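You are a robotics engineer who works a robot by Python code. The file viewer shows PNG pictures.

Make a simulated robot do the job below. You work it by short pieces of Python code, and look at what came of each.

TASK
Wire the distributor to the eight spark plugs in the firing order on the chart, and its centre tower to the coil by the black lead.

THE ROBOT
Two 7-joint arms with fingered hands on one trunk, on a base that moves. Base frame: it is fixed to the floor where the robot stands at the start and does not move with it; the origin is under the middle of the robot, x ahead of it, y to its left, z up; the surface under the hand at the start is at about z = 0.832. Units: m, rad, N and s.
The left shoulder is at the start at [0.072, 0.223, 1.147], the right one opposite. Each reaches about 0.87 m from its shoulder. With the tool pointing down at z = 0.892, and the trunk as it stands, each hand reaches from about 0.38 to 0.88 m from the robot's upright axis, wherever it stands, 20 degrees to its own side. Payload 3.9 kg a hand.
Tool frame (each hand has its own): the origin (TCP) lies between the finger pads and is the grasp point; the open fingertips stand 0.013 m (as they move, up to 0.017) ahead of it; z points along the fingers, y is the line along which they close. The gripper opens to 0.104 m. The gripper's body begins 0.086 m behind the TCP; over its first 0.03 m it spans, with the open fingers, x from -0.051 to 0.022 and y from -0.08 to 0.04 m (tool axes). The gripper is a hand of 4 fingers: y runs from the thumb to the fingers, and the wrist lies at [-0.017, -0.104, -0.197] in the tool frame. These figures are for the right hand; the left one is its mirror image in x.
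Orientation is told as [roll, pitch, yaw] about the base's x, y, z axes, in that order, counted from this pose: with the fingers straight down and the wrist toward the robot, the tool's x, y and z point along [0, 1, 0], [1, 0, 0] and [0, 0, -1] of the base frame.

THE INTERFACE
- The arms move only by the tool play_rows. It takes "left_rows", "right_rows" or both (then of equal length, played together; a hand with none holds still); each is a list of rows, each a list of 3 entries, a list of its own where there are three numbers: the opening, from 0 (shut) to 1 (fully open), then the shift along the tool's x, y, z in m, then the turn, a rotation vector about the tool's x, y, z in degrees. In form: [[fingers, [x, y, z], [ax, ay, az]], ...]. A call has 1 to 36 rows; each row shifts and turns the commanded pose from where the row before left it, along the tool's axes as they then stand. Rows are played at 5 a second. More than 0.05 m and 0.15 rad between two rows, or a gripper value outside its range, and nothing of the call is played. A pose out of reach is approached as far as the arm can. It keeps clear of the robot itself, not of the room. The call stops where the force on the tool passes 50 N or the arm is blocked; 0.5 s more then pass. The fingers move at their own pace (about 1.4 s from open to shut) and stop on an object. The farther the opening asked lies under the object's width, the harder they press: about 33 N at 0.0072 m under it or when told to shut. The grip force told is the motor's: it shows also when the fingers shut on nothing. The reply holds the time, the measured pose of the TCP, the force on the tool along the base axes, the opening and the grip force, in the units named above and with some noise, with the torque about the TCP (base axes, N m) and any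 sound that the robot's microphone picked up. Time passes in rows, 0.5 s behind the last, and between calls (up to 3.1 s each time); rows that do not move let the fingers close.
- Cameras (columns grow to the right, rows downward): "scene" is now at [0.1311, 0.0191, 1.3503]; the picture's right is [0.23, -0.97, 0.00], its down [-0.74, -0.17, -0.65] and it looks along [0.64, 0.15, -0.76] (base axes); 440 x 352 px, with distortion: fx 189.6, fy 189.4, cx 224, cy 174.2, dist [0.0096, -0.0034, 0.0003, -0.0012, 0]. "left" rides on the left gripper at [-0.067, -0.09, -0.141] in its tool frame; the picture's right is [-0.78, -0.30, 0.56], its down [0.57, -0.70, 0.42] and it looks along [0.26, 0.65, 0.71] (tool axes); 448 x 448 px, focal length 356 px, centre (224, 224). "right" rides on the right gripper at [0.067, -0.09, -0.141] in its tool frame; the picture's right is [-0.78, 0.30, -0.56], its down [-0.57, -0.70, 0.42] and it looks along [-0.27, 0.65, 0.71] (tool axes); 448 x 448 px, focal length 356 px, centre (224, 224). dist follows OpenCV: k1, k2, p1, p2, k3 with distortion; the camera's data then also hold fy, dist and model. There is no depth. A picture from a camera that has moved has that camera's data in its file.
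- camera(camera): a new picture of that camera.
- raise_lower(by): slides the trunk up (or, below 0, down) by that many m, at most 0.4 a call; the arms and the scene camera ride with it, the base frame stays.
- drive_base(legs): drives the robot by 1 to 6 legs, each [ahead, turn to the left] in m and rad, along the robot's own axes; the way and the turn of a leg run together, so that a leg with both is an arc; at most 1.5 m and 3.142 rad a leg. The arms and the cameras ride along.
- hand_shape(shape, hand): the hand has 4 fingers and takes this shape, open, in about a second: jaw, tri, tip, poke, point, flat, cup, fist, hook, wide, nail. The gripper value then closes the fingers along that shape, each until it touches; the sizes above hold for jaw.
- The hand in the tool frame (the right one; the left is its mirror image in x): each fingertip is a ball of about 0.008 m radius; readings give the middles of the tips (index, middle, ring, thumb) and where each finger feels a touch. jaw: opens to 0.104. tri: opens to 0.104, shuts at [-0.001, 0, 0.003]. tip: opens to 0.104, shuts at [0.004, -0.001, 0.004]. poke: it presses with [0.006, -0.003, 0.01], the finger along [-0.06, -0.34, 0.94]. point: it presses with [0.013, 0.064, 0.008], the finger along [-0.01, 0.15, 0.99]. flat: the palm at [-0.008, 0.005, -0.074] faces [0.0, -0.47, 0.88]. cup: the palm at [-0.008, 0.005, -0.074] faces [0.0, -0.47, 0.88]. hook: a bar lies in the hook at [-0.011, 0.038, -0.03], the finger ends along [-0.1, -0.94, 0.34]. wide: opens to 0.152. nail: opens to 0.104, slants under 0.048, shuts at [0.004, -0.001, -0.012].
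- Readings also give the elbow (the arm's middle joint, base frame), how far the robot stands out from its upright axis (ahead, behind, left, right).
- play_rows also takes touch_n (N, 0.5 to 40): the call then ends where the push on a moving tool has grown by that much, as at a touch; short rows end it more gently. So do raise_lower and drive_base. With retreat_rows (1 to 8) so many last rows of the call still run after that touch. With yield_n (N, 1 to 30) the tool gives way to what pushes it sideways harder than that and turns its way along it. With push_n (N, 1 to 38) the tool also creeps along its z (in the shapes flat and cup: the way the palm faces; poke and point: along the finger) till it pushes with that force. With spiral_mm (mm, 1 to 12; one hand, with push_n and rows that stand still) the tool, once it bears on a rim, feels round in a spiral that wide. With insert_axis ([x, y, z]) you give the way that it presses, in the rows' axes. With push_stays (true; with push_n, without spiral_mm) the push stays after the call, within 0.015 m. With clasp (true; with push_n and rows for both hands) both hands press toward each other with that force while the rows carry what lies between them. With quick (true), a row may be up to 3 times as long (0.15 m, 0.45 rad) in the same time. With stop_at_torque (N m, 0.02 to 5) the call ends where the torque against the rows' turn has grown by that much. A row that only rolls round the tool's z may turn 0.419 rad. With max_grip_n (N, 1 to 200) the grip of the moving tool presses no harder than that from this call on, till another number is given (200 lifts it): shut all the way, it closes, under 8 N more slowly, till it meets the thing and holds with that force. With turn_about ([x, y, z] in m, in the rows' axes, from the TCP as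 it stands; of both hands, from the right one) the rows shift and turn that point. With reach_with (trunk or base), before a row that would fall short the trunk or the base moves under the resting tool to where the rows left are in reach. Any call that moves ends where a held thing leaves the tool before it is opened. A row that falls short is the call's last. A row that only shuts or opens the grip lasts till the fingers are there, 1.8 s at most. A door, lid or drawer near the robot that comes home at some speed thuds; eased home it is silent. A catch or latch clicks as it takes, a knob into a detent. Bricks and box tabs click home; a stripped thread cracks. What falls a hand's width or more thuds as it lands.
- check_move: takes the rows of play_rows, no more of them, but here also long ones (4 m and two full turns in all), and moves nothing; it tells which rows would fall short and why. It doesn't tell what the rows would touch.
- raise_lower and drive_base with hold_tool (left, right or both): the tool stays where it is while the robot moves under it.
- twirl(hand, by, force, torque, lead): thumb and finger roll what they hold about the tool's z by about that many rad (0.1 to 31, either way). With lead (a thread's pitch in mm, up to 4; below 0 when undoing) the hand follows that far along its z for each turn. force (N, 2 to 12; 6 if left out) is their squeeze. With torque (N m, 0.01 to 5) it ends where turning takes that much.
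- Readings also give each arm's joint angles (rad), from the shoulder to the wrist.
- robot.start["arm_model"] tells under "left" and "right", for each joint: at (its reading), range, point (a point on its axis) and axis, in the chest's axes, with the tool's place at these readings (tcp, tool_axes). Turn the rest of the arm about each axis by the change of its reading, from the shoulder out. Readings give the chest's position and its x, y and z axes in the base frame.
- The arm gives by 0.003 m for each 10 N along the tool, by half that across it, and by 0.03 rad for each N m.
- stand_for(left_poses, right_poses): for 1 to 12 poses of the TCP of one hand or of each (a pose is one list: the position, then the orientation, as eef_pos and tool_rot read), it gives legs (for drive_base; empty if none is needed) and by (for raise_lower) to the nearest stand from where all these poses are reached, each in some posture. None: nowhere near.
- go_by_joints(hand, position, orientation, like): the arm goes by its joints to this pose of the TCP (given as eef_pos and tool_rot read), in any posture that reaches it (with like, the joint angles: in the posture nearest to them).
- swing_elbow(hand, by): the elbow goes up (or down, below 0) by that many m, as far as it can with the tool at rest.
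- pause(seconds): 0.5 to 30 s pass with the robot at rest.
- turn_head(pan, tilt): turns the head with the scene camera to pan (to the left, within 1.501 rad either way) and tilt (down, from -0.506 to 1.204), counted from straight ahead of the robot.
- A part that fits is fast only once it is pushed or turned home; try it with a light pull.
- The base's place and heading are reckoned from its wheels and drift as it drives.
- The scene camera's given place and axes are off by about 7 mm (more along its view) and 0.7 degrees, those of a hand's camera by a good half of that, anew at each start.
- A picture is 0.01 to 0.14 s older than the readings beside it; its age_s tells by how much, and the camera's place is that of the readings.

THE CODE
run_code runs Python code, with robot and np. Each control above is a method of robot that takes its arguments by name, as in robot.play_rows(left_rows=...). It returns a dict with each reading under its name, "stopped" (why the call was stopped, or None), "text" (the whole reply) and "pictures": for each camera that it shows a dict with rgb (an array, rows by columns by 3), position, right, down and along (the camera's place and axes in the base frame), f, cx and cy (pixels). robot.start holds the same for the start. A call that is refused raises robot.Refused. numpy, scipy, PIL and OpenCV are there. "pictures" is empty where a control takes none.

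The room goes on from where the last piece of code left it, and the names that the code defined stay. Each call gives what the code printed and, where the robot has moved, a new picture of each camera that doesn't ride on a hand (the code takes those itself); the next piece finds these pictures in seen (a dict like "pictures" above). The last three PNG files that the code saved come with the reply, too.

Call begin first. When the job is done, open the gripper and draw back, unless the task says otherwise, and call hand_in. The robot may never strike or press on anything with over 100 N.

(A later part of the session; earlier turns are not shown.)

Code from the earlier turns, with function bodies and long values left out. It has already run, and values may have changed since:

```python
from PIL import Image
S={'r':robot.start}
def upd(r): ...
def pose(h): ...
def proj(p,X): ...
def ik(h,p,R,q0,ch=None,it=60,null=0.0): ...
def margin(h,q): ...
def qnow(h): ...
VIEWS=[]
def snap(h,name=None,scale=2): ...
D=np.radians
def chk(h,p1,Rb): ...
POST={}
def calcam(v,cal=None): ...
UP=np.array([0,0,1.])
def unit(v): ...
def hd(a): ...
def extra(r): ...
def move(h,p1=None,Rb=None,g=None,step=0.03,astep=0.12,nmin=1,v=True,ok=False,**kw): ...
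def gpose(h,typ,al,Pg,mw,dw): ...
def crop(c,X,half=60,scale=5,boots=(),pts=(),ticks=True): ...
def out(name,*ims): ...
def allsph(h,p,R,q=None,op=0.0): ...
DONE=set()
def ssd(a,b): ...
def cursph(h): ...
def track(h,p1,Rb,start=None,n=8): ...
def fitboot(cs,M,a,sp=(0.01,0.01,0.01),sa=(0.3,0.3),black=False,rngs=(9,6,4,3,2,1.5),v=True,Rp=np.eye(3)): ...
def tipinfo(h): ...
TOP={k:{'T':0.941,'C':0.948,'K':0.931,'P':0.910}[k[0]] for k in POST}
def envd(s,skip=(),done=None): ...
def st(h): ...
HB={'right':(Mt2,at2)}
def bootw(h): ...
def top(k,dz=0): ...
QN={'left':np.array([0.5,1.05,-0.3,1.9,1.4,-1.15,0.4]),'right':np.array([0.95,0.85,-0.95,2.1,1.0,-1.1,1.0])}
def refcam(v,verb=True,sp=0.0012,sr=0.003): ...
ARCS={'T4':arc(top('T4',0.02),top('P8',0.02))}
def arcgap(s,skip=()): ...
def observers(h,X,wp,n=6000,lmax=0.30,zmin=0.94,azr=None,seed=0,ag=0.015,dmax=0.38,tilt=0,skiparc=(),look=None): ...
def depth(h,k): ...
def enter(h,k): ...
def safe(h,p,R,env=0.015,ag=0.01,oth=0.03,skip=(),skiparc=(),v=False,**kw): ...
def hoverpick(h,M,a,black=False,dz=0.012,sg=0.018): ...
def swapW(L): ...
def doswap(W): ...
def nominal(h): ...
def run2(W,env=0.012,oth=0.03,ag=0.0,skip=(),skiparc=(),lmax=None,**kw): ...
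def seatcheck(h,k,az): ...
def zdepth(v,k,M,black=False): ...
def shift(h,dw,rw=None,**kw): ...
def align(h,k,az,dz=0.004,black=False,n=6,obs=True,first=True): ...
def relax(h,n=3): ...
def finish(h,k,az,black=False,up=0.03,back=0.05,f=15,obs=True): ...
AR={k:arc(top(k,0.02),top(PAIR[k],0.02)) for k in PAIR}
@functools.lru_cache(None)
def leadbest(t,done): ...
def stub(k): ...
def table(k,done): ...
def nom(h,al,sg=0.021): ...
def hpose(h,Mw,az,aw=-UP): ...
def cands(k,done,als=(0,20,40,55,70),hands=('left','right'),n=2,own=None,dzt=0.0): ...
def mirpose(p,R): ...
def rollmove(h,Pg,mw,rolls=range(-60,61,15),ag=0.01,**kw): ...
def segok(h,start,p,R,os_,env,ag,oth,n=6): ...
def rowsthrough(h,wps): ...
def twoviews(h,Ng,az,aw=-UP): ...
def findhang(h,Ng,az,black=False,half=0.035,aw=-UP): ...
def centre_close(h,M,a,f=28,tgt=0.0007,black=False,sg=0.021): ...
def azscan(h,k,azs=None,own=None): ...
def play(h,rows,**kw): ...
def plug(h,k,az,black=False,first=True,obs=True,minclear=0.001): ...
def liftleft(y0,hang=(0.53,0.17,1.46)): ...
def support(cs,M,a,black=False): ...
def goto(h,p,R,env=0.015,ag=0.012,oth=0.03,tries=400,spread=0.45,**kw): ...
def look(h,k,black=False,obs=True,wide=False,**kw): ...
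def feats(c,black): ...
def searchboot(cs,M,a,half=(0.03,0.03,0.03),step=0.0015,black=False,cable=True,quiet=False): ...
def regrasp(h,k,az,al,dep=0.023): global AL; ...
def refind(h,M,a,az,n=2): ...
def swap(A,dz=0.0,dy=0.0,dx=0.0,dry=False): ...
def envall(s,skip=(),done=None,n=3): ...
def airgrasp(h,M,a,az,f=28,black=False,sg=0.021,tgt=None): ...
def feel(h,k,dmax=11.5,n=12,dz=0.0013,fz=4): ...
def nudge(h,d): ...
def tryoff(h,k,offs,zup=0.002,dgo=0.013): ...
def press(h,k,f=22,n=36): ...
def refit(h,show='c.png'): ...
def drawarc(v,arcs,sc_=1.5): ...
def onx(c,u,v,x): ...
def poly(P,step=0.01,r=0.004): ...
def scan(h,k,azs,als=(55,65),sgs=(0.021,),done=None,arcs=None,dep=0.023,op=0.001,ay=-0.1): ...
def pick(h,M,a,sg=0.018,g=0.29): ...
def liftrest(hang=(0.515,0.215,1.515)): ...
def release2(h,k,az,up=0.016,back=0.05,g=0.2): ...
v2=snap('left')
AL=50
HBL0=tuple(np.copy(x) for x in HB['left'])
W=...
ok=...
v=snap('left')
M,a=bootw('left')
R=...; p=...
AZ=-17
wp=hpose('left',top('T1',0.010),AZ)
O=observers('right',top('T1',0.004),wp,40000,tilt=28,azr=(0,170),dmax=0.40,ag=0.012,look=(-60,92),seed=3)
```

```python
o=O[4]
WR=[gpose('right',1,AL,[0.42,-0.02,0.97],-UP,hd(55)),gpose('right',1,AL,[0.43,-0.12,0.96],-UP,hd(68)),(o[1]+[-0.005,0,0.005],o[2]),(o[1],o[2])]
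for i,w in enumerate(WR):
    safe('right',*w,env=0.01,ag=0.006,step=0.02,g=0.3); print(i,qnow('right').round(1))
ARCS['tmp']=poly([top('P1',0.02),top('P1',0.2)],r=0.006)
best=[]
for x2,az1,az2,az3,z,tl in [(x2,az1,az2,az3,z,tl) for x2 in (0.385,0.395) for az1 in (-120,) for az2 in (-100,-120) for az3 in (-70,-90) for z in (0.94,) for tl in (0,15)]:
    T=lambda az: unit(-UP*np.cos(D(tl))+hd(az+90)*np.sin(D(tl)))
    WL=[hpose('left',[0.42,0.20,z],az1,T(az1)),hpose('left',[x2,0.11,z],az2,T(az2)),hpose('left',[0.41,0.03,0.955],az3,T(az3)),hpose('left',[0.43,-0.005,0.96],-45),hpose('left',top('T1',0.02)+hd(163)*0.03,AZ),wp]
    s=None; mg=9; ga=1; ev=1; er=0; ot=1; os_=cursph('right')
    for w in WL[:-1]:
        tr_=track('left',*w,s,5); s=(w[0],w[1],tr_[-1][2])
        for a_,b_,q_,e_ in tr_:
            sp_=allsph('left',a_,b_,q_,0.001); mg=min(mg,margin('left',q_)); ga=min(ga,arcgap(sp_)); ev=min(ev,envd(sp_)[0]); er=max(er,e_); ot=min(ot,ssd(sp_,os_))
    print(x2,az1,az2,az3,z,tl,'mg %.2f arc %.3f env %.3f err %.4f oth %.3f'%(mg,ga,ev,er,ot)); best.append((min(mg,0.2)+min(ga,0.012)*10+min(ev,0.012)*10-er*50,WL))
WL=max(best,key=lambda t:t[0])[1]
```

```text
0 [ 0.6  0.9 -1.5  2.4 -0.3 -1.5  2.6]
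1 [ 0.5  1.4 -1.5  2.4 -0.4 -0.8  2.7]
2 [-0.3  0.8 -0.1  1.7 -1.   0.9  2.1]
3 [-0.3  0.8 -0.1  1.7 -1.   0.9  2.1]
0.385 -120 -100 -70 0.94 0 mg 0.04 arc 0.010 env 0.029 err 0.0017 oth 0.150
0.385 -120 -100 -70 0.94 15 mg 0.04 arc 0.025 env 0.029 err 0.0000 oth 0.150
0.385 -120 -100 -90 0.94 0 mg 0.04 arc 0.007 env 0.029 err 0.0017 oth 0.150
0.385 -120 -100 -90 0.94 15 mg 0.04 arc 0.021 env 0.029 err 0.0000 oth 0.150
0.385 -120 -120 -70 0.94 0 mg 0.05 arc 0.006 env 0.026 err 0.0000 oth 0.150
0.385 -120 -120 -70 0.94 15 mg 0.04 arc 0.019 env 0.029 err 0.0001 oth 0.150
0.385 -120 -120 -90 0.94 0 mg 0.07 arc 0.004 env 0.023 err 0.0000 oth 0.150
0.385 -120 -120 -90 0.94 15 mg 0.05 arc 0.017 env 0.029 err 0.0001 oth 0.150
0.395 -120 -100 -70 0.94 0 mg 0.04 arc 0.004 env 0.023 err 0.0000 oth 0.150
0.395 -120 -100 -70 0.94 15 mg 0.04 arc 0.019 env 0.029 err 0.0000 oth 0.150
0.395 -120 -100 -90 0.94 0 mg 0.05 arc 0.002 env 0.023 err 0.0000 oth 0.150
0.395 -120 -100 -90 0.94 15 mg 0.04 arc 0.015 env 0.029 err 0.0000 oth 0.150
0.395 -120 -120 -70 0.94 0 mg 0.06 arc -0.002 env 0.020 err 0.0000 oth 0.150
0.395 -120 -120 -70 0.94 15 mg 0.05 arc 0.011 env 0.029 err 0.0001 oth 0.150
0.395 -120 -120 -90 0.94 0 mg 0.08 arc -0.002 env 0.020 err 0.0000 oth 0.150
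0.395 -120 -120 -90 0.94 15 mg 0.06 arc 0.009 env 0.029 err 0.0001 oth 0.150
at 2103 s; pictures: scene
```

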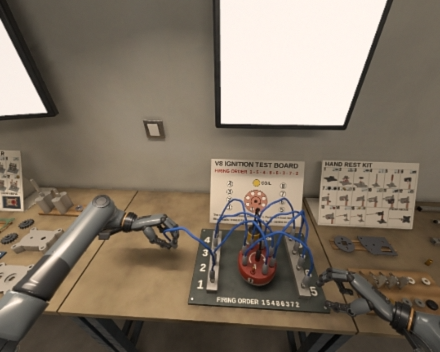

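```python
best=[]
for x2,az2,az3,z,z3,tl in [(x2,az2,az3,z,z3,tl) for x2 in (0.39,) for az2 in (-105,-120) for az3 in (-70,-90) for z in (0.87,0.89) for z3 in (0.90,) for tl in (0,10)]:
    T=lambda az: unit(-UP*np.cos(D(tl))+hd(az+90)*np.sin(D(tl)))
    WL=[hpose('left',[0.42,0.21,z+0.02],-120,T(-120)),hpose('left',[x2,0.15,z],az2-5,T(az2)),hpose('left',[x2,0.08,z],az2,T(az2)),hpose('left',[0.41,0.01,z3],az3,T(az3)),hpose('left',[0.43,-0.01,0.95],-45),hpose('left',top('T1',0.02)+hd(163)*0.03,AZ),wp]
    s=None; mg=9; ga=1; ev=1; er=0; ot=1; os_=cursph('right')
    for w in WL[:-1]:
        tr_=track('left',*w,s,5); s=(w[0],w[1],tr_[-1][2])
        for a_,b_,q_,e_ in tr_:
            sp_=allsph('left',a_,b_,q_,0.001); mg=min(mg,margin('left',q_)); ga=min(ga,arcgap(sp_)); ev=min(ev,envd(sp_)[0]); er=max(er,e_); ot=min(ot,ssd(sp_,os_))
    print(x2,az2,az3,z,tl,'mg %.2f arc %.3f env %.3f err %.4f oth %.3f'%(mg,ga,ev,er,ot)); best.append((min(mg,0.2)+min(ga,0.012)*10+min(ev,0.012)*10-er*50,WL))
WL=max(best,key=lambda t:t[0])[1]
rows=rowsthrough('left',WL); print(len(rows)); print(robot.check_move(left_rows=rows[:36])['text'][:400])
```

```text
0.39 -105 -70 0.87 0 mg 0.19 arc 0.008 env 0.004 err 0.0000 oth 0.150
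0.39 -105 -70 0.87 10 mg 0.19 arc 0.016 env 0.014 err 0.0001 oth 0.150
0.39 -105 -70 0.89 0 mg 0.18 arc 0.007 env 0.008 err 0.0000 oth 0.150
0.39 -105 -70 0.89 10 mg 0.18 arc 0.016 env 0.017 err 0.0001 oth 0.150
0.39 -105 -90 0.87 0 mg 0.19 arc 0.008 env 0.004 err 0.0000 oth 0.150
0.39 -105 -90 0.87 10 mg 0.18 arc 0.016 env 0.014 err 0.0001 oth 0.150
0.39 -105 -90 0.89 0 mg 0.19 arc 0.007 env 0.008 err 0.0000 oth 0.150
0.39 -105 -90 0.89 10 mg 0.18 arc 0.016 env 0.017 err 0.0001 oth 0.150
0.39 -120 -70 0.87 0 mg 0.19 arc 0.002 env -0.001 err 0.0000 oth 0.150
0.39 -120 -70 0.87 10 mg 0.19 arc 0.012 env 0.007 err 0.0001 oth 0.150
0.39 -120 -70 0.89 0 mg 0.19 arc 0.002 env 0.003 err 0.0000 oth 0.150
0.39 -120 -70 0.89 10 mg 0.19 arc 0.010 env 0.011 err 0.0001 oth 0.150
0.39 -120 -90 0.87 0 mg 0.19 arc 0.001 env -0.001 err 0.0000 oth 0.150
0.39 -120 -90 0.87 10 mg 0.18 arc 0.009 env 0.007 err 0.0001 oth 0.150
0.39 -120 -90 0.89 0 mg 0.19 arc 0.001 env 0.002 err 0.0000 oth 0.150
0.39 -120 -90 0.89 10 mg 0.18 arc 0.010 env 0.010 err 0.0001 oth 0.150
17
every row is in reach
left fingertips at the last pose, as now bent (base frame): [[0.495, -0.006, 0.982], [0.48, -0.002, 0.97], [0.422, -0.001, 1.013], [0.481, -0.029, 0.976]]
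at 2103 s; pictures: scene
```

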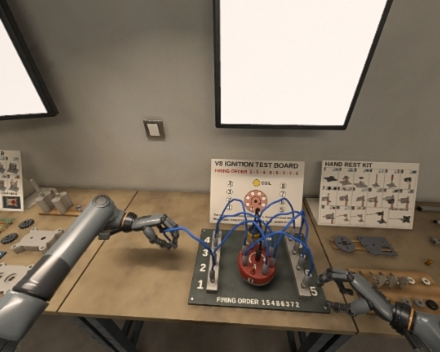

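```python
for i,w in enumerate(WL[:4]):
    safe('left',*w,env=0.008,ag=0.002,step=0.014,astep=0.08); print(i,qnow('left').round(1))
upd(robot.pause(seconds=0.5)); M,a=look('left','T1'); print(HB['left'],HBL0); tipinfo('left')
Image.open('c.png').save('d.png')
safe('left',*WL[4],env=0.008,ag=0.002,step=0.012,astep=0.08)
upd(robot.pause(seconds=0.5)); M,a=look('left','T1'); print(HB['left'])
out('e.png',VIEWS[-2]['rgb'],VIEWS[-1]['rgb'])
```

```text
0 [-0.3  0.8 -0.   2.   1.6 -1.  -0.4]
1 [-0.5  0.7 -0.2  2.2  1.2 -0.7 -0.1]
2 [-0.5  0.5 -0.4  2.3  0.8 -0.7  0.1]
3 [-0.5  0.2 -0.8  2.1 -0.8 -0.7  1.4]
  rel post [-81.   26.8 -39.7] tilt [5.4 0. ] alpha 55 sup 32
(array([ 0.0169, -0.0041,  0.0212]), array([ 0.5734, -0.1255,  0.8096])) (array([ 0.0151, -0.0008,  0.0238]), array([ 0.5988, -0.0389,  0.8   ]))
  tips [-0.008, 0.0106, 0.0029] [0.011, 0.01, 0.0031] [-0.0001, -0.0155, 0.0029] touch [[-0.0052, 0.0062, 0.0026], [0.0089, 0.0056, 0.0054], None, [0.0012, -0.0103, 0.0039]] w 0.0084 27.5
  rel post [-61.1   3.    9.4] tilt [-4.1 -5.1] alpha 54 sup 51
(array([ 0.0161, -0.0064,  0.0213]), array([ 0.582 , -0.1539,  0.7985]))
at 2115 s; pictures: scene, d.png, c.png, e.png
```

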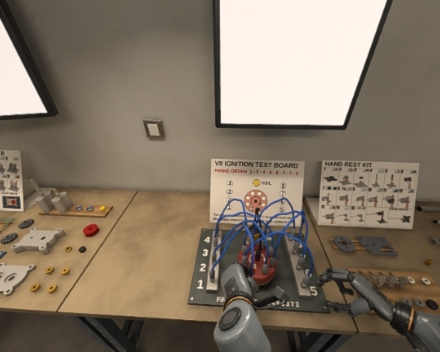

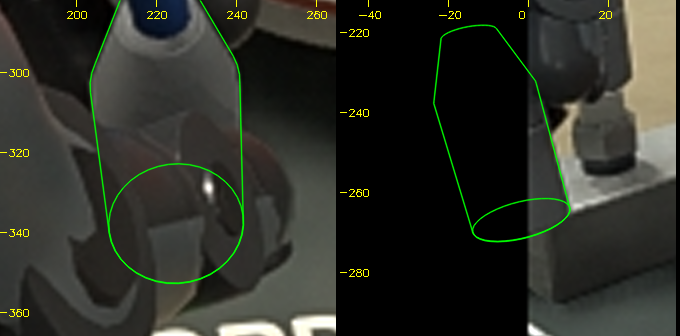

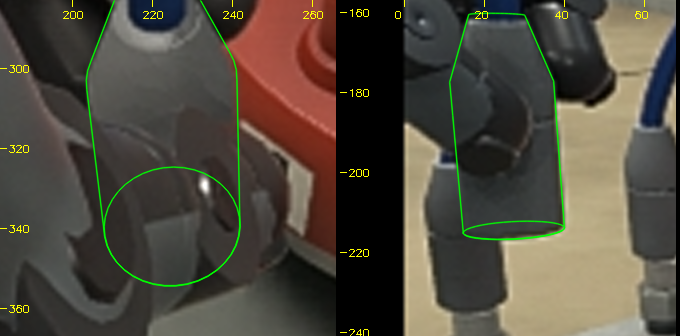

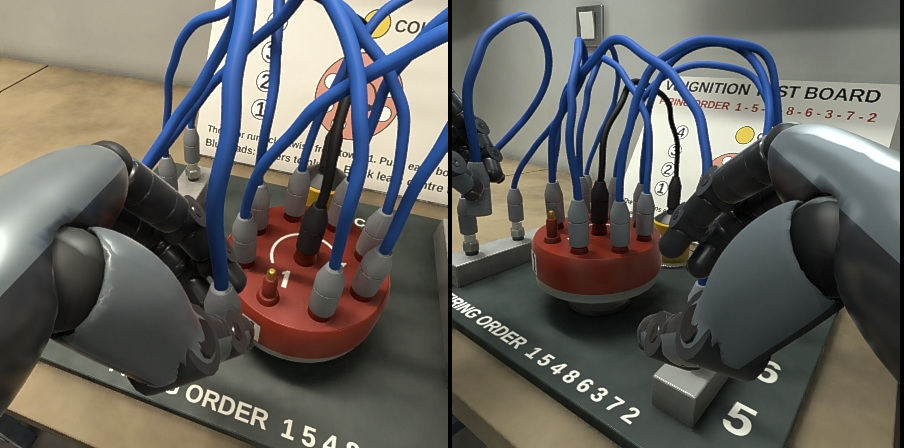

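```python
ARCS.pop('tmp',None)
for az in (-5,-10,-15,-20):
    p,R=hpose('left',top('T1',-0.024),az); print(az,envall(allsph('left',p,R,None,0.001),('T1',)),arcgap(allsph('left',p,R,None,0.001)))
AZ=-13
w1=hpose('left',top('T1',0.010)-hd(AZ)*0.025,AZ)
safe('left',*w1,env=0.004,ag=0.0,step=0.008,astep=0.08,skip=('T1',)); upd(robot.pause(seconds=0.6))
v=snap('left'); refcam(v,True); c=calcam(v); M,a=bootw('left'); out('d.png',crop(c,top('T1',0.01),60,5,[(M,a)],[POST['T1']]))
wp=hpose('left',top('T1',0.009),AZ)
r=move('left',*wp,step=0.004,touch_n=4); upd(robot.pause(seconds=0.6))
M,a=look('left','T1'); print(HB['left']); tipinfo('left')
out('e.png',VIEWS[-2]['rgb'],VIEWS[-1]['rgb'])
```

```text
-5 T2:1(1) T8:2(12) cap:18(20) 0.006
-10 T2:1(1) T8:3(12) cap:18(20) 0.005
-15 T2:0(1) T8:5(11) cap:18(20) 0.004
-20 T2:0(1) T8:6(11) cap:18(20) 0.002
  ref left ['T1'] before [-0.6 -0.8] rms 0.02 [-0.0002 -0.0003  0.0001  0.0005 -0.0003  0.    ]
L p [0.4859, -0.0123, 0.9779] rot [-0.624, -0.157, 1.343] F [-0.8, 0.2, -0.5] w 0.0084 28.4 q [0.31, -0.02, -1.06, 1.61, -0.76, -1.98, 2.37] 
  rel post [-2.3 -0.6 10.9] tilt [-1.4 -0.6] alpha 53 sup 26
(array([ 0.0156, -0.0078,  0.0194]), array([ 0.5945, -0.1718,  0.7855]))
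  tips [-0.008, 0.0106, 0.0029] [0.011, 0.01, 0.0031] [-0.0001, -0.0155, 0.0029] touch [[-0.0045, 0.0076, 0.0026], [0.0089, 0.0067, 0.0037], None, [0.0013, -0.0088, 0.0024]] w 0.0084 27.9
at 2121 s; pictures: scene, d.png, c.png, e.png
```

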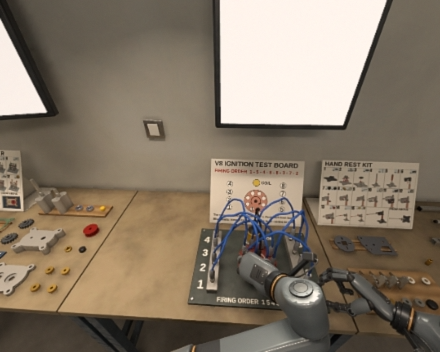

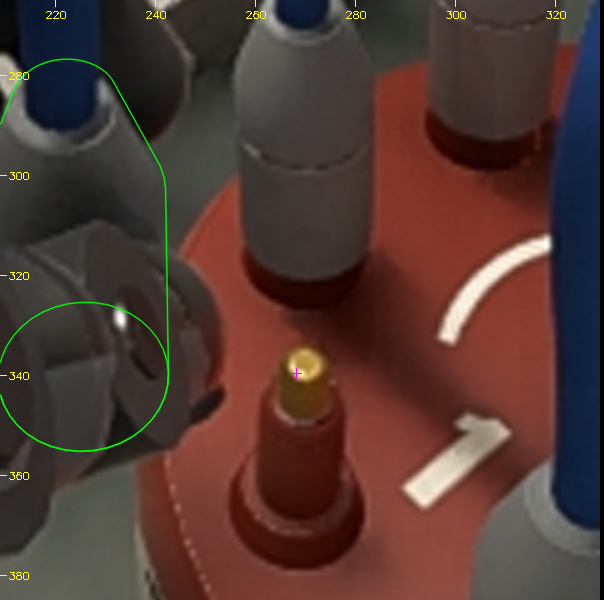

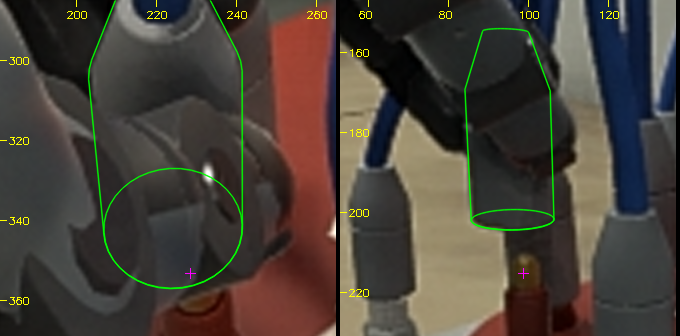

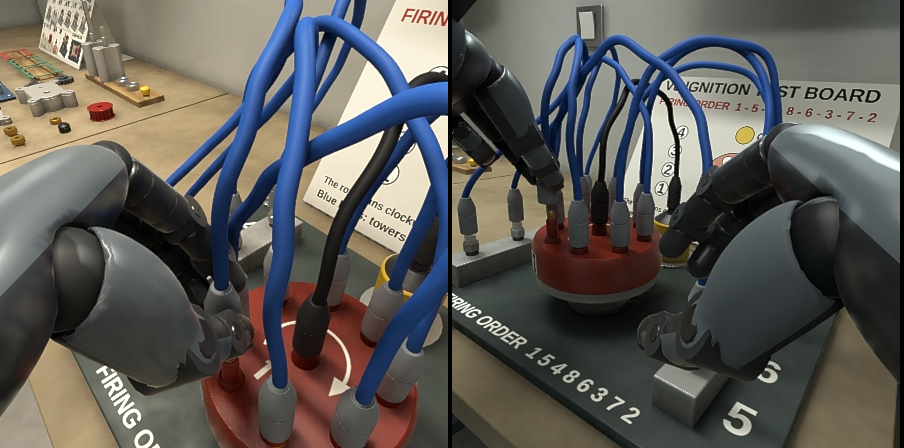

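```python
HA=(np.array([0.0161,-0.0064,0.0213]),unit(np.array([0.582,-0.1539,0.7985]))); HB['left']=HA
print(S['r']['left_elbow'], chk('left',pose('left')[0]-UP*0.045,pose('left')[1])[:80])
r=upd(robot.swing_elbow(hand='left',by=-0.04)); print(qnow('left').round(2),r['left_elbow'],extra(r),ssd(cursph('left'),cursph('right')))
upd(robot.pause(seconds=0.6))
cs=[refcam(snap('left'),False),refcam(snap('right'),True)]; M,a=bootw('left'); print(((M-top('T1'))*1000).round(1),np.degrees(a[:2]).round(1))
out('e.png',*[crop(c,M-a*0.008,36,8,[(M,a)],[POST['T1']]) for c in cs])
```

```text
[0.1692, 0.1873, 1.0218] every row is in reach
left fingertips at the last pose, as now bent (base frame)
[ 0.31 -0.02 -1.06  1.61 -0.76 -1.98  2.37] [0.1692, 0.1873, 1.0218] ['left hand out of reach, approached as far as the arm can: row 1'] 0.11893245381889091
  ref right ['T1'] before [-1.2 -2.1] rms 0.07 [-0.0005 -0.0011 -0.0002  0.0021 -0.0013  0.0006]
[-1.3  0.9  9.3] [-0.1  0.2]
at 2122 s; pictures: scene, e.png
```

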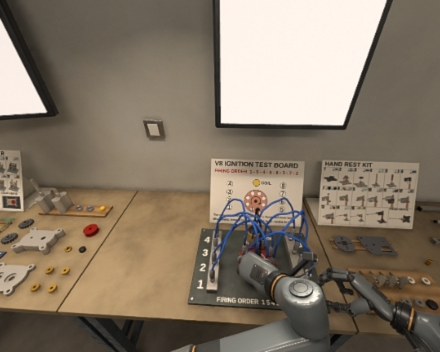

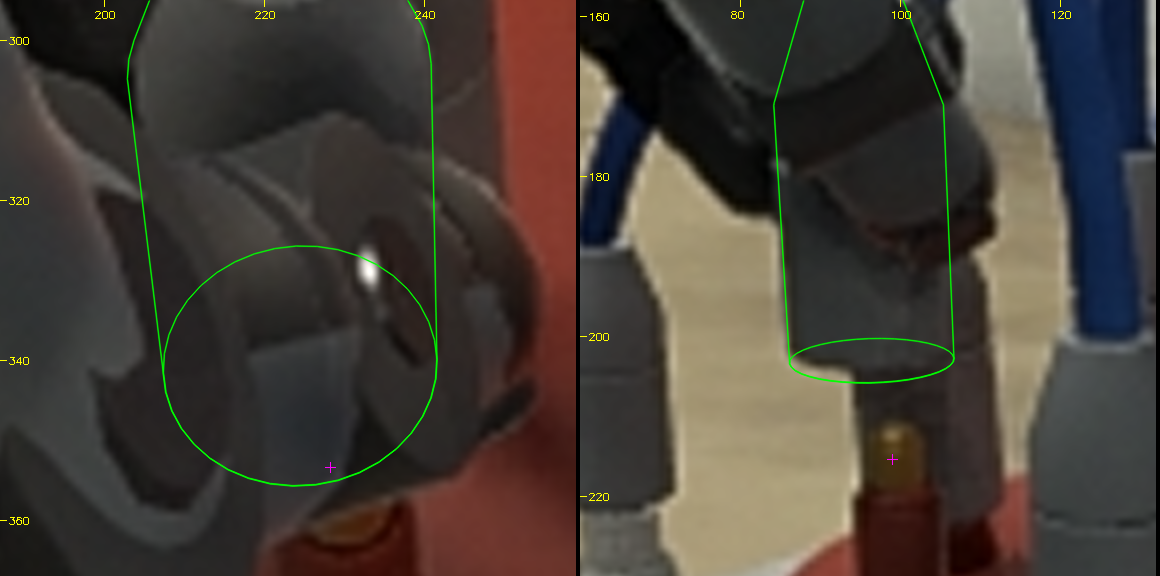

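```python
nudge('left',[0.0018,-0.0018,-0.004]); upd(robot.pause(seconds=0.8))
cs=[refcam(snap('left'),False),refcam(snap('right'),False)]; M,a=bootw('left'); print(((M-top('T1'))*1000).round(1),np.degrees(a[:2]).round(1))
out('c.png',*[crop(c,M-a*0.008,36,7,[(M,a)],[POST['T1']]) for c in cs])
e=np.array([0.0006,-0.001])-(M-top('T1'))[:2]
if np.linalg.norm(e)>0.0008: nudge('left',np.r_[e*0.7,0]); upd(robot.pause(seconds=0.5))
R=pose('left')[1]; r=play('left',[[0.0,(R.T@(-UP*0.001)).tolist(),[0,0,0]]]*18,touch_n=4)
print('depth %.1f'%depth('left','T1'),((bootw('left')[0]-POST['T1'])[:2]*1000).round(1),r['left_force']); tipinfo('left')
out('d.png',crop(refcam(snap('right'),False),top('T1',0.005),42,7))
```

```text
[ 0.3 -0.9  5.2] [-0.1  0.2]
depth 11.9 [ 0.6 -2.4] [0.1, 0.8, 3.0]
  tips [-0.008, 0.0106, 0.0029] [0.011, 0.01, 0.0031] [-0.0007, -0.0143, 0.0022] touch [[-0.005, 0.0067, 0.0032], [0.0081, 0.0066, 0.0047], None, [0.0012, -0.0088, 0.0023]] w 0.0084 28.0
at 2127 s; pictures: scene, c.png, d.png
```

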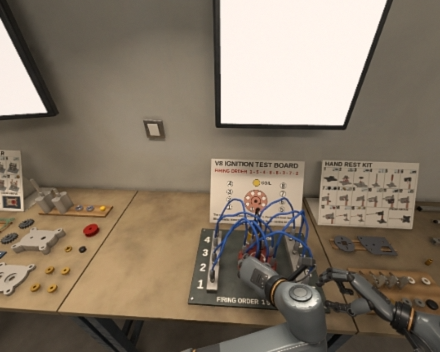

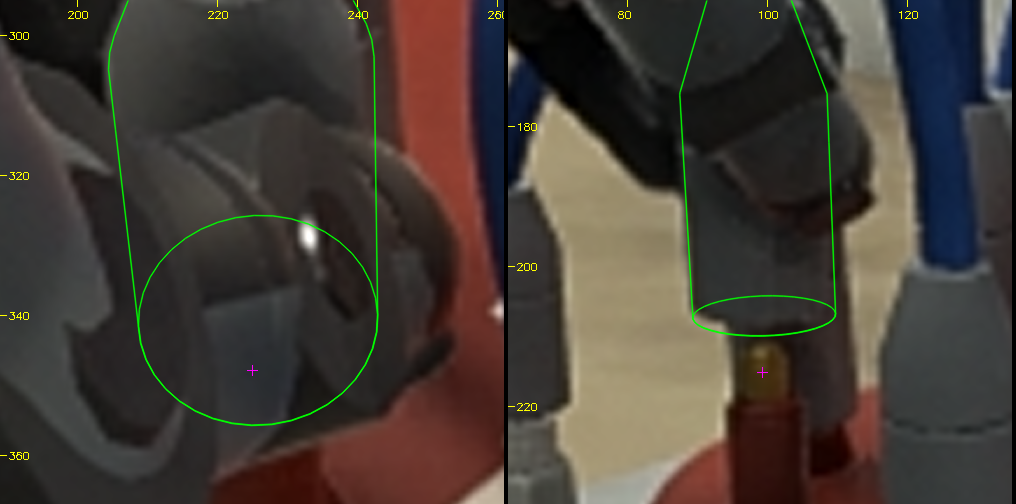

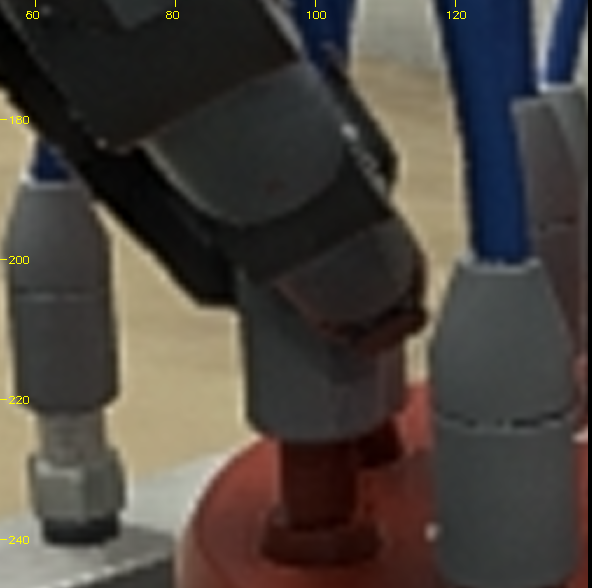

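```python
sn=press('left','T1',f=20,n=30); print(sn); tipinfo('left')
r=upd(robot.pause(seconds=0.5))
if r['left_force'][2]>10: nudge('left',[0,0,0.005])
v=snap('right'); out('d.png',crop(refcam(v,False),top('T1',-0.005),42,7))
```

```text
! ['heard: snap', 'touch@24']
  pressed, depth 24.0 [-2.8, 1.4, 3.8] 0.007
True
  tips [-0.0081, 0.0117, 0.0046] [0.0108, 0.0119, 0.0043] [-0.0005, -0.0125, 0.0013] touch [[-0.0057, 0.0081, 0.0034], [0.0091, 0.0073, 0.0037], None, [-0.0001, -0.0085, 0.0019]] w 0.007 29.6
at 2133 s; pictures: scene, d.png
```

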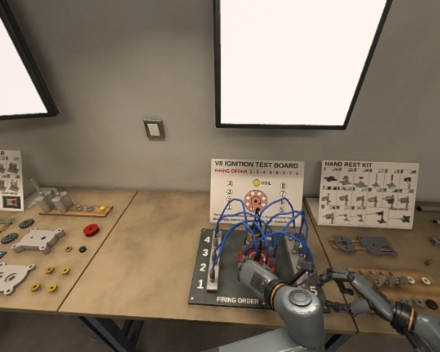

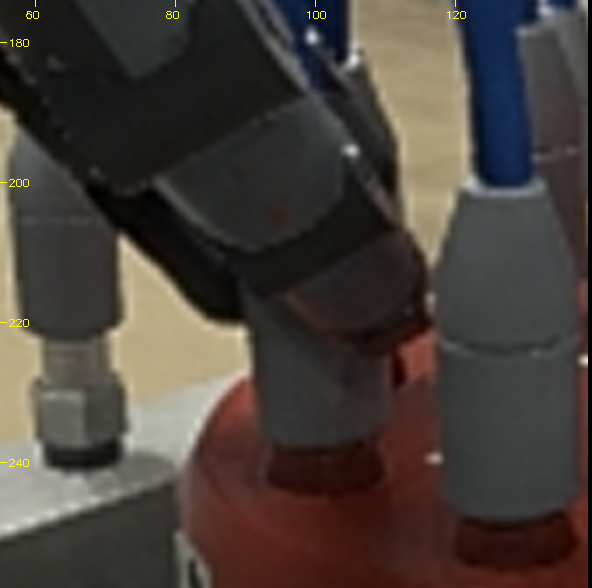

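```python
relax('left'); press('left','T1',f=15,n=18); relax('left',2)
release2('left','T1',AZ,up=0.010,back=0.05,g=0.18); upd(robot.pause(seconds=0.6)); ARCS['T1']=AR['T1']
v=snap('right'); v2=snap('left'); out('d.png',Image.fromarray(v['rgb'][100:320,0:260]).resize((1040,880),Image.LANCZOS).__array__()); out('c.png',v2['rgb'],v['rgb']); print(DONE,len(DONE))
```

```text
relaxed [-1.6  0.7  4. ]
  ! ['touch@10']
  pressed, depth 24.1 [-1.3, 0.5, 3.1] 0.0072
  relaxed [0.8 1.7 3.3]
  tips [-0.0081, 0.0166, 0.0035] [0.0108, 0.0172, 0.0038] [-0.0006, -0.0174, 0.0035] touch None w 0.0188 0.0
  tips [-0.0081, 0.0166, 0.0035] [0.0108, 0.0172, 0.0038] [-0.0006, -0.0174, 0.0035] touch None w 0.0188 0.2
L p [0.4342, -0.0035, 0.9681] rot [-0.66, -0.16, 1.352] F [-0.6, -1.0, -0.5] w 0.0188 0.0 q [0.1, -0.02, -1.1, 1.7, -0.97, -1.94, 2.36] 
Traceback (most recent call last):
  File "code250", line 3, in <module>
    v=snap('right'); v2=snap('left'); out('d.png',Image.fromarray(v['rgb'][100:320,0:260]).resize((1040,880),Image.LANCZOS).__array__()); out('c.png',v2['rgb'],v['rgb']); print(DONE,len(DONE))
                                                  ^^^^^^^^^^^^^^^^^^^^^^^^^^^^^^^^^^^^^^^^^^^^^^^^^^^^^^^^^^^^^^^^^^^^^^^^^^^^^^^^^^^
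AttributeError: 'Image' object has no attribute '__array__'
at 2150 s; pictures: scene
```

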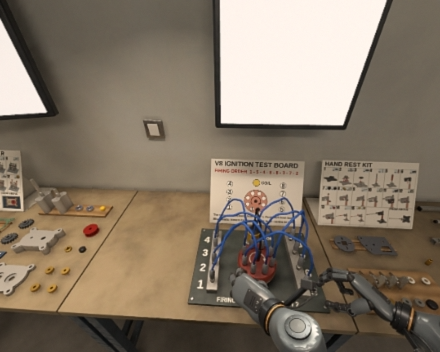

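```python
Image.fromarray(v['rgb'][100:320,0:260]).resize((1170,990),Image.LANCZOS).save('d.png'); out('c.png',v2['rgb'],v['rgb']); print(DONE,len(DONE))
```

```text
{'P7', 'P2', 'P1', 'C', 'T3', 'P4', 'T8', 'T1', 'P8', 'K', 'T2', 'P3', 'P5', 'T4', 'T6', 'T7', 'P6', 'T5'} 18
at 2150 s; pictures: d.png, c.png
```

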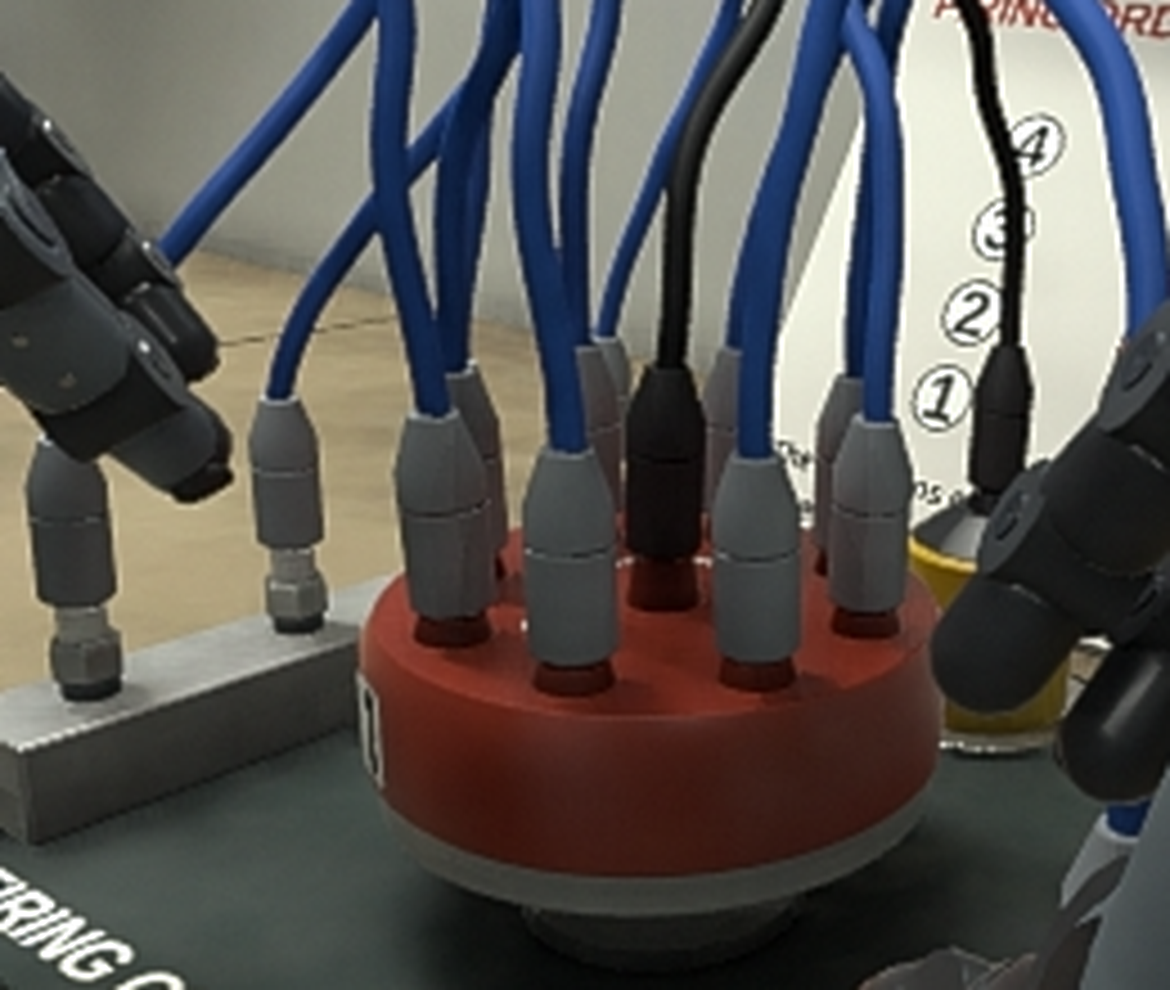

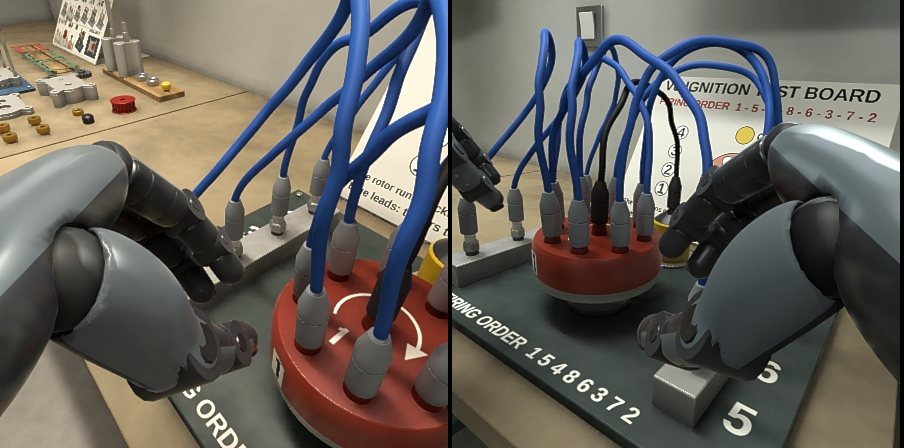

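```python
print({k:round(TOP[k],4) for k in TOP})
T=lambda az,tl=10: unit(-UP*np.cos(D(tl))+hd(az+90)*np.sin(D(tl)))
WB=[gpose('left',1,AL,[0.41,0.0,0.95],-UP,hd(-45)),gpose('left',1,AL,[0.395,0.03,0.92],T(-75),hd(-75)),gpose('left',1,AL,[0.385,0.09,0.91],T(-105),hd(-105)),gpose('left',1,AL,[0.385,0.16,0.91],T(-110),hd(-110)),gpose('left',1,AL,[0.42,0.23,0.93],T(-120),hd(-120))]
VL=[]
for i,w in enumerate(WB):
    safe('left',*w,env=0.012,ag=0.008,step=0.016,astep=0.1,g=0.3)
    if i in (1,2): upd(robot.pause(seconds=0.6)); VL.append(snap('left'))
print(qnow('left').round(1))
for P_,az,tl in (([0.54,0.27,0.93],-125,28),([0.63,0.26,0.94],-135,28)):
    goto('left',*gpose('left',1,AL,P_,T(az,tl),hd(az)),env=0.02,ag=0.02); upd(robot.pause(seconds=0.6)); VL.append(snap('left'))
big=lambda v,s=1.6: np.array(Image.fromarray(v['rgb']).resize((int(448*s),int(448*s)),Image.LANCZOS))
out('c.png',big(VL[0]),big(VL[1])); out('d.png',big(VL[2]),big(VL[3]))
```

```text
{'T1': 0.941, 'T2': 0.941, 'T3': 0.941, 'T4': 0.941, 'T5': 0.941, 'T6': 0.941, 'T7': 0.941, 'T8': 0.941, 'C': 0.948, 'K': 0.931, 'P4': 0.91, 'P3': 0.91, 'P2': 0.91, 'P5': 0.9113, 'P1': 0.91, 'P6': 0.9113, 'P7': 0.9113, 'P8': 0.9113}
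[-0.1  1.3 -0.6  1.7 -0.5  0.7  2.1]
Traceback (most recent call last):
  File "code252", line 10, in <module>
    goto('left',*gpose('left',1,AL,P_,T(az,tl),hd(az)),env=0.02,ag=0.02); upd(robot.pause(seconds=0.6)); VL.append(snap('left'))
    ~~~~^^^^^^^^^^^^^^^^^^^^^^^^^^^^^^^^^^^^^^^^^^^^^^^^^^^^^^^^^^^^^^^^
  File "code124", line 21, in goto
    raise Halt('no path for %s (%d) %s'%(h,nchk,t[:200]))
Halt: no path for left (0)
at 2161 s; pictures: scene
```

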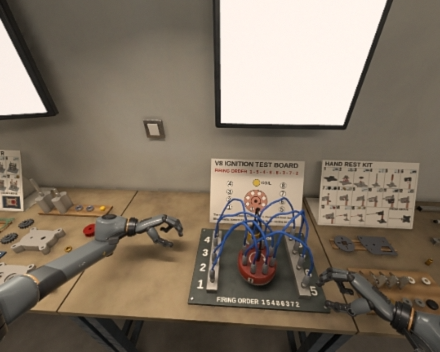

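```python
big=lambda v,s=1.6: np.array(Image.fromarray(v['rgb']).resize((int(448*s),int(448*s)),Image.LANCZOS))
print(len(VL),qnow('left').round(2),pose('left')[0])
out('c.png',big(VL[0]),big(VL[1])); out('d.png',big(VL[2],2.2))
```

```text
3 [ 0.3   0.98 -0.68  1.08 -0.45  1.1   1.76] [0.5408 0.2711 0.9354]
at 2161 s; pictures: c.png, d.png
```

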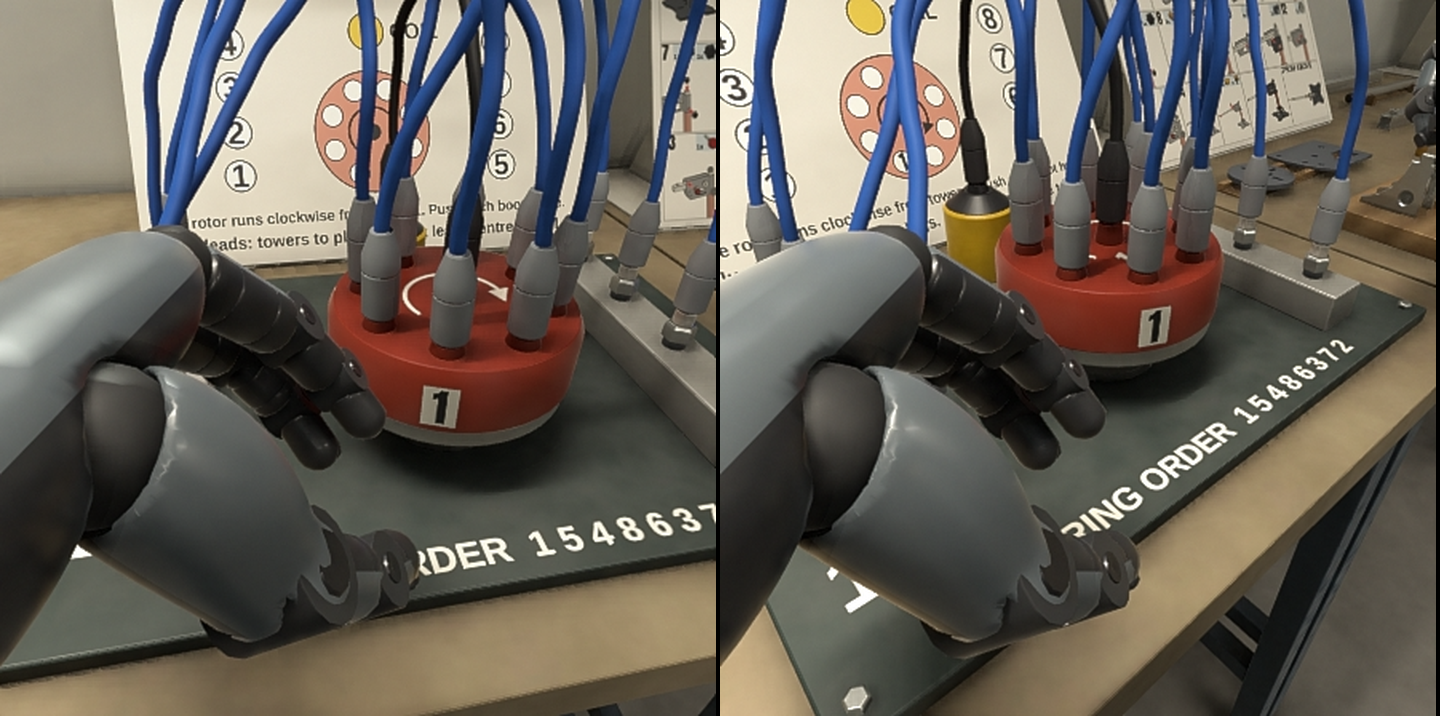

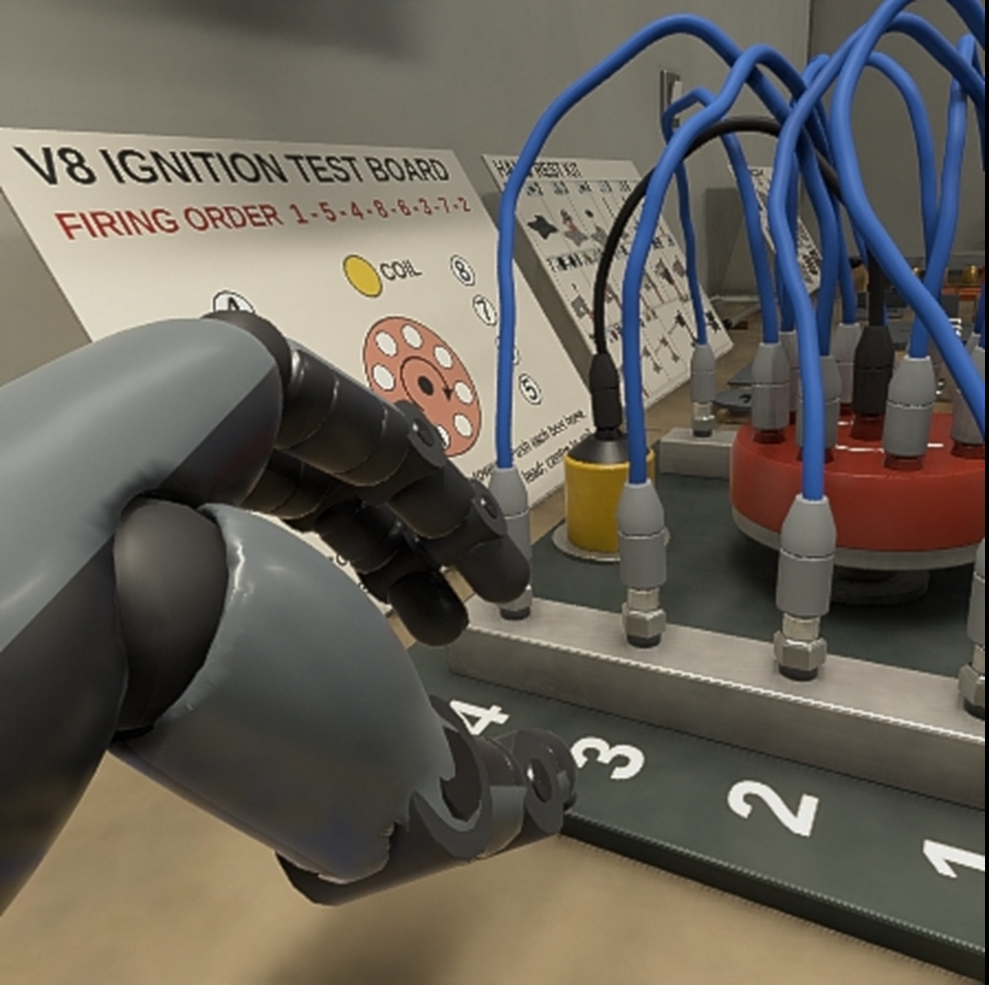

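```python
safe('left',*gpose('left',1,AL,[0.52,0.31,0.93],T(-140,25),hd(-140)),env=0.02,ag=0.02,step=0.015); upd(robot.pause(seconds=0.6)); vl=snap('left')
TR=lambda az,tl: unit(-UP*np.cos(D(tl))+hd(az-90)*np.sin(D(tl)))
p,R=pose('right'); safe('right',p+[0,-0.06,0.02],R,env=0.012,ag=0.012,step=0.015)
safe('right',*gpose('right',1,AL,[0.545,-0.33,0.95],TR(135,25),hd(135)),env=0.015,ag=0.02,step=0.015); upd(robot.pause(seconds=0.6)); vr=snap('right')
out('c.png',big(vl,2.2)); out('d.png',big(vr,2.2))
```

```text
at 2167 s; pictures: scene, c.png, d.png
```

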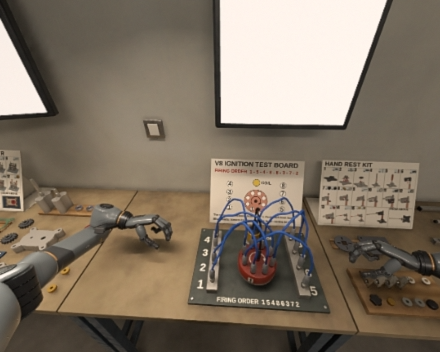

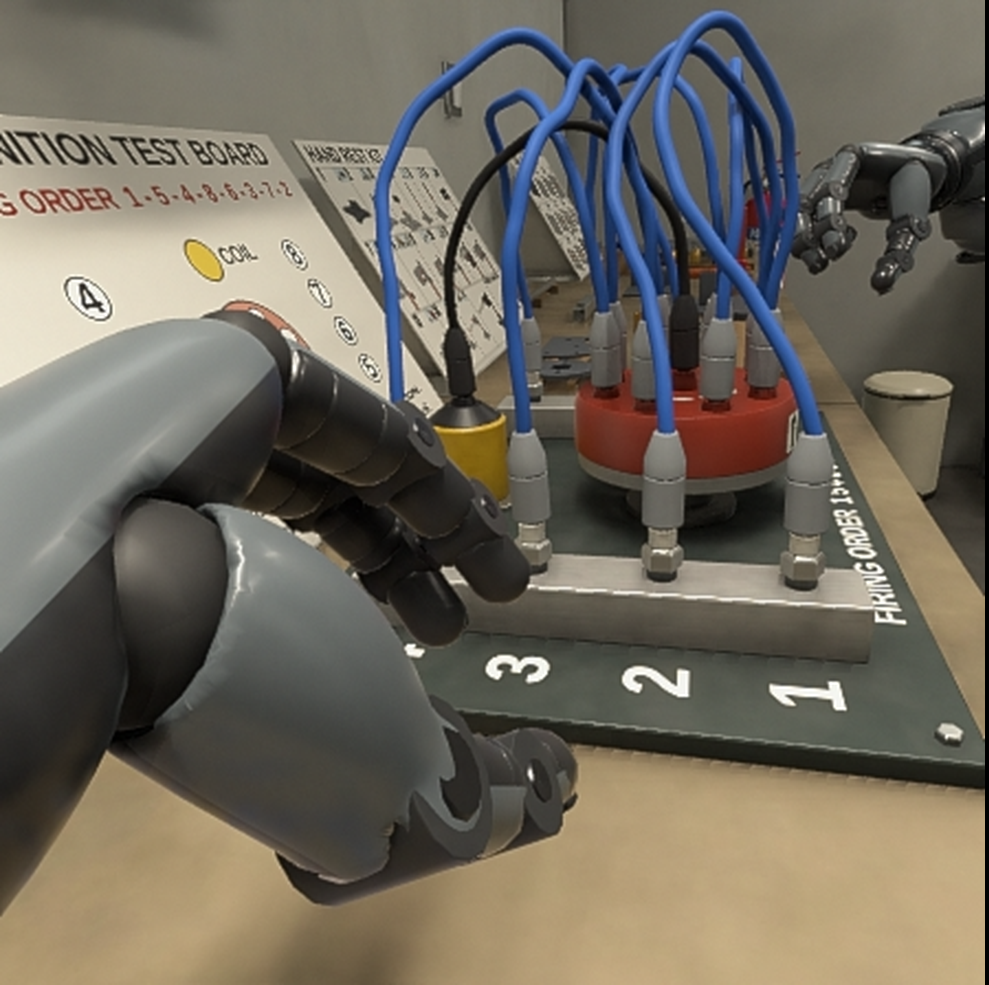

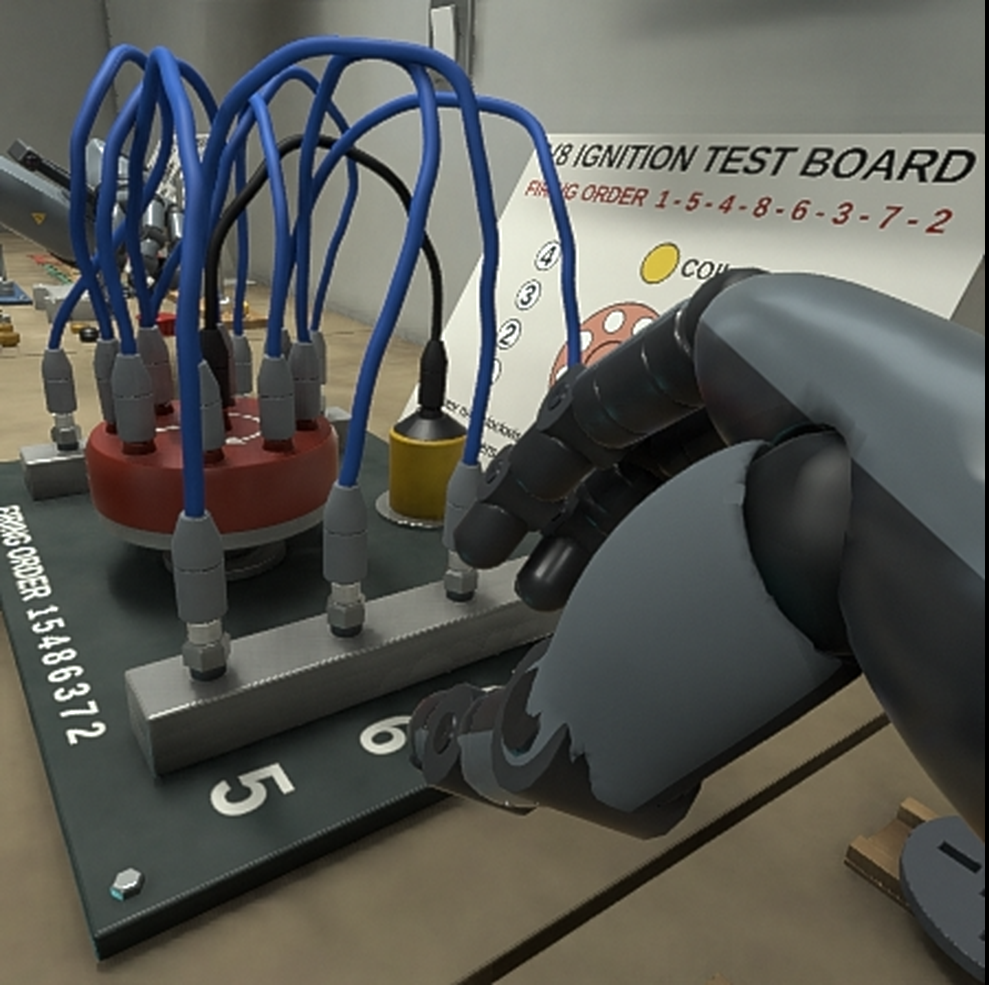

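```python
safe('left',*gpose('left',1,AL,[0.60,0.31,0.94],T(-125,25),hd(-125)),env=0.02,ag=0.02,step=0.015) if chk('left',*gpose('left',1,AL,[0.60,0.31,0.94],T(-125,25),hd(-125))).startswith('every') else print('left stays')
safe('right',*gpose('right',1,AL,[0.64,-0.30,0.96],TR(130,22),hd(130)),env=0.015,ag=0.02,step=0.015) if chk('right',*gpose('right',1,AL,[0.64,-0.30,0.96],TR(130,22),hd(130))).startswith('every') else print('right stays')
upd(robot.pause(seconds=0.6)); vl2=snap('left'); vr2=snap('right')
out('c.png',big(vl2,1.6),big(vr2,1.6))
for nm,vv in (('front',VL[0]),('frontleft',VL[1]),('left',vl),('left2',vl2),('right',vr),('right2',vr2),('frontright',v)):
    c=calcam(vv); t=[]
    for k in POST:
        M0=top(k,-0.022); uv=proj(c,M0+UP*0.02)
        if (M0-c['position'])@c['along']<0.05 or uv.min()<25 or uv.max()>425: continue
        try:
            M1,a1=fitboot([c],M0,-UP,sp=(0.0012,0.0012,0.004),sa=(0.03,0.03),rngs=(5,4,3,2,1.5),v=False,black=k in 'CK'); s_=support([c],M1,a1,k in 'CK')
        except Exception as e: continue
        if s_>27: t.append('%s %.1f'%(k,(TOP[k]-M1[2])*1000))
    print(nm,' | '.join(t))
```

```text
right stays
front T1 23.7 | T2 24.2 | T8 23.7 | P7 22.9
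frontleft T1 24.1 | T2 24.1 | T8 23.9 | C 24.4 | K 22.7 | P5 23.7 | P6 23.5
left T2 23.4 | T4 22.7 | K 22.9 | P3 22.6 | P2 22.3 | P1 22.5
left2 K 20.9 | P4 21.5 | P3 21.9 | P7 21.8 | P8 22.1
right T6 24.3 | T8 23.9 | K 23.8 | P4 22.8 | P3 22.3 | P5 24.3 | P1 23.3 | P6 24.1
right2 T6 24.3 | T8 23.9 | K 23.0 | P3 22.4 | P5 24.3 | P1 23.2 | P6 24.2 | P7 24.4
frontright T1 24.5 | T6 24.6 | T7 25.3 | T8 24.6 | P2 24.1
at 2169 s; pictures: scene, c.png
```

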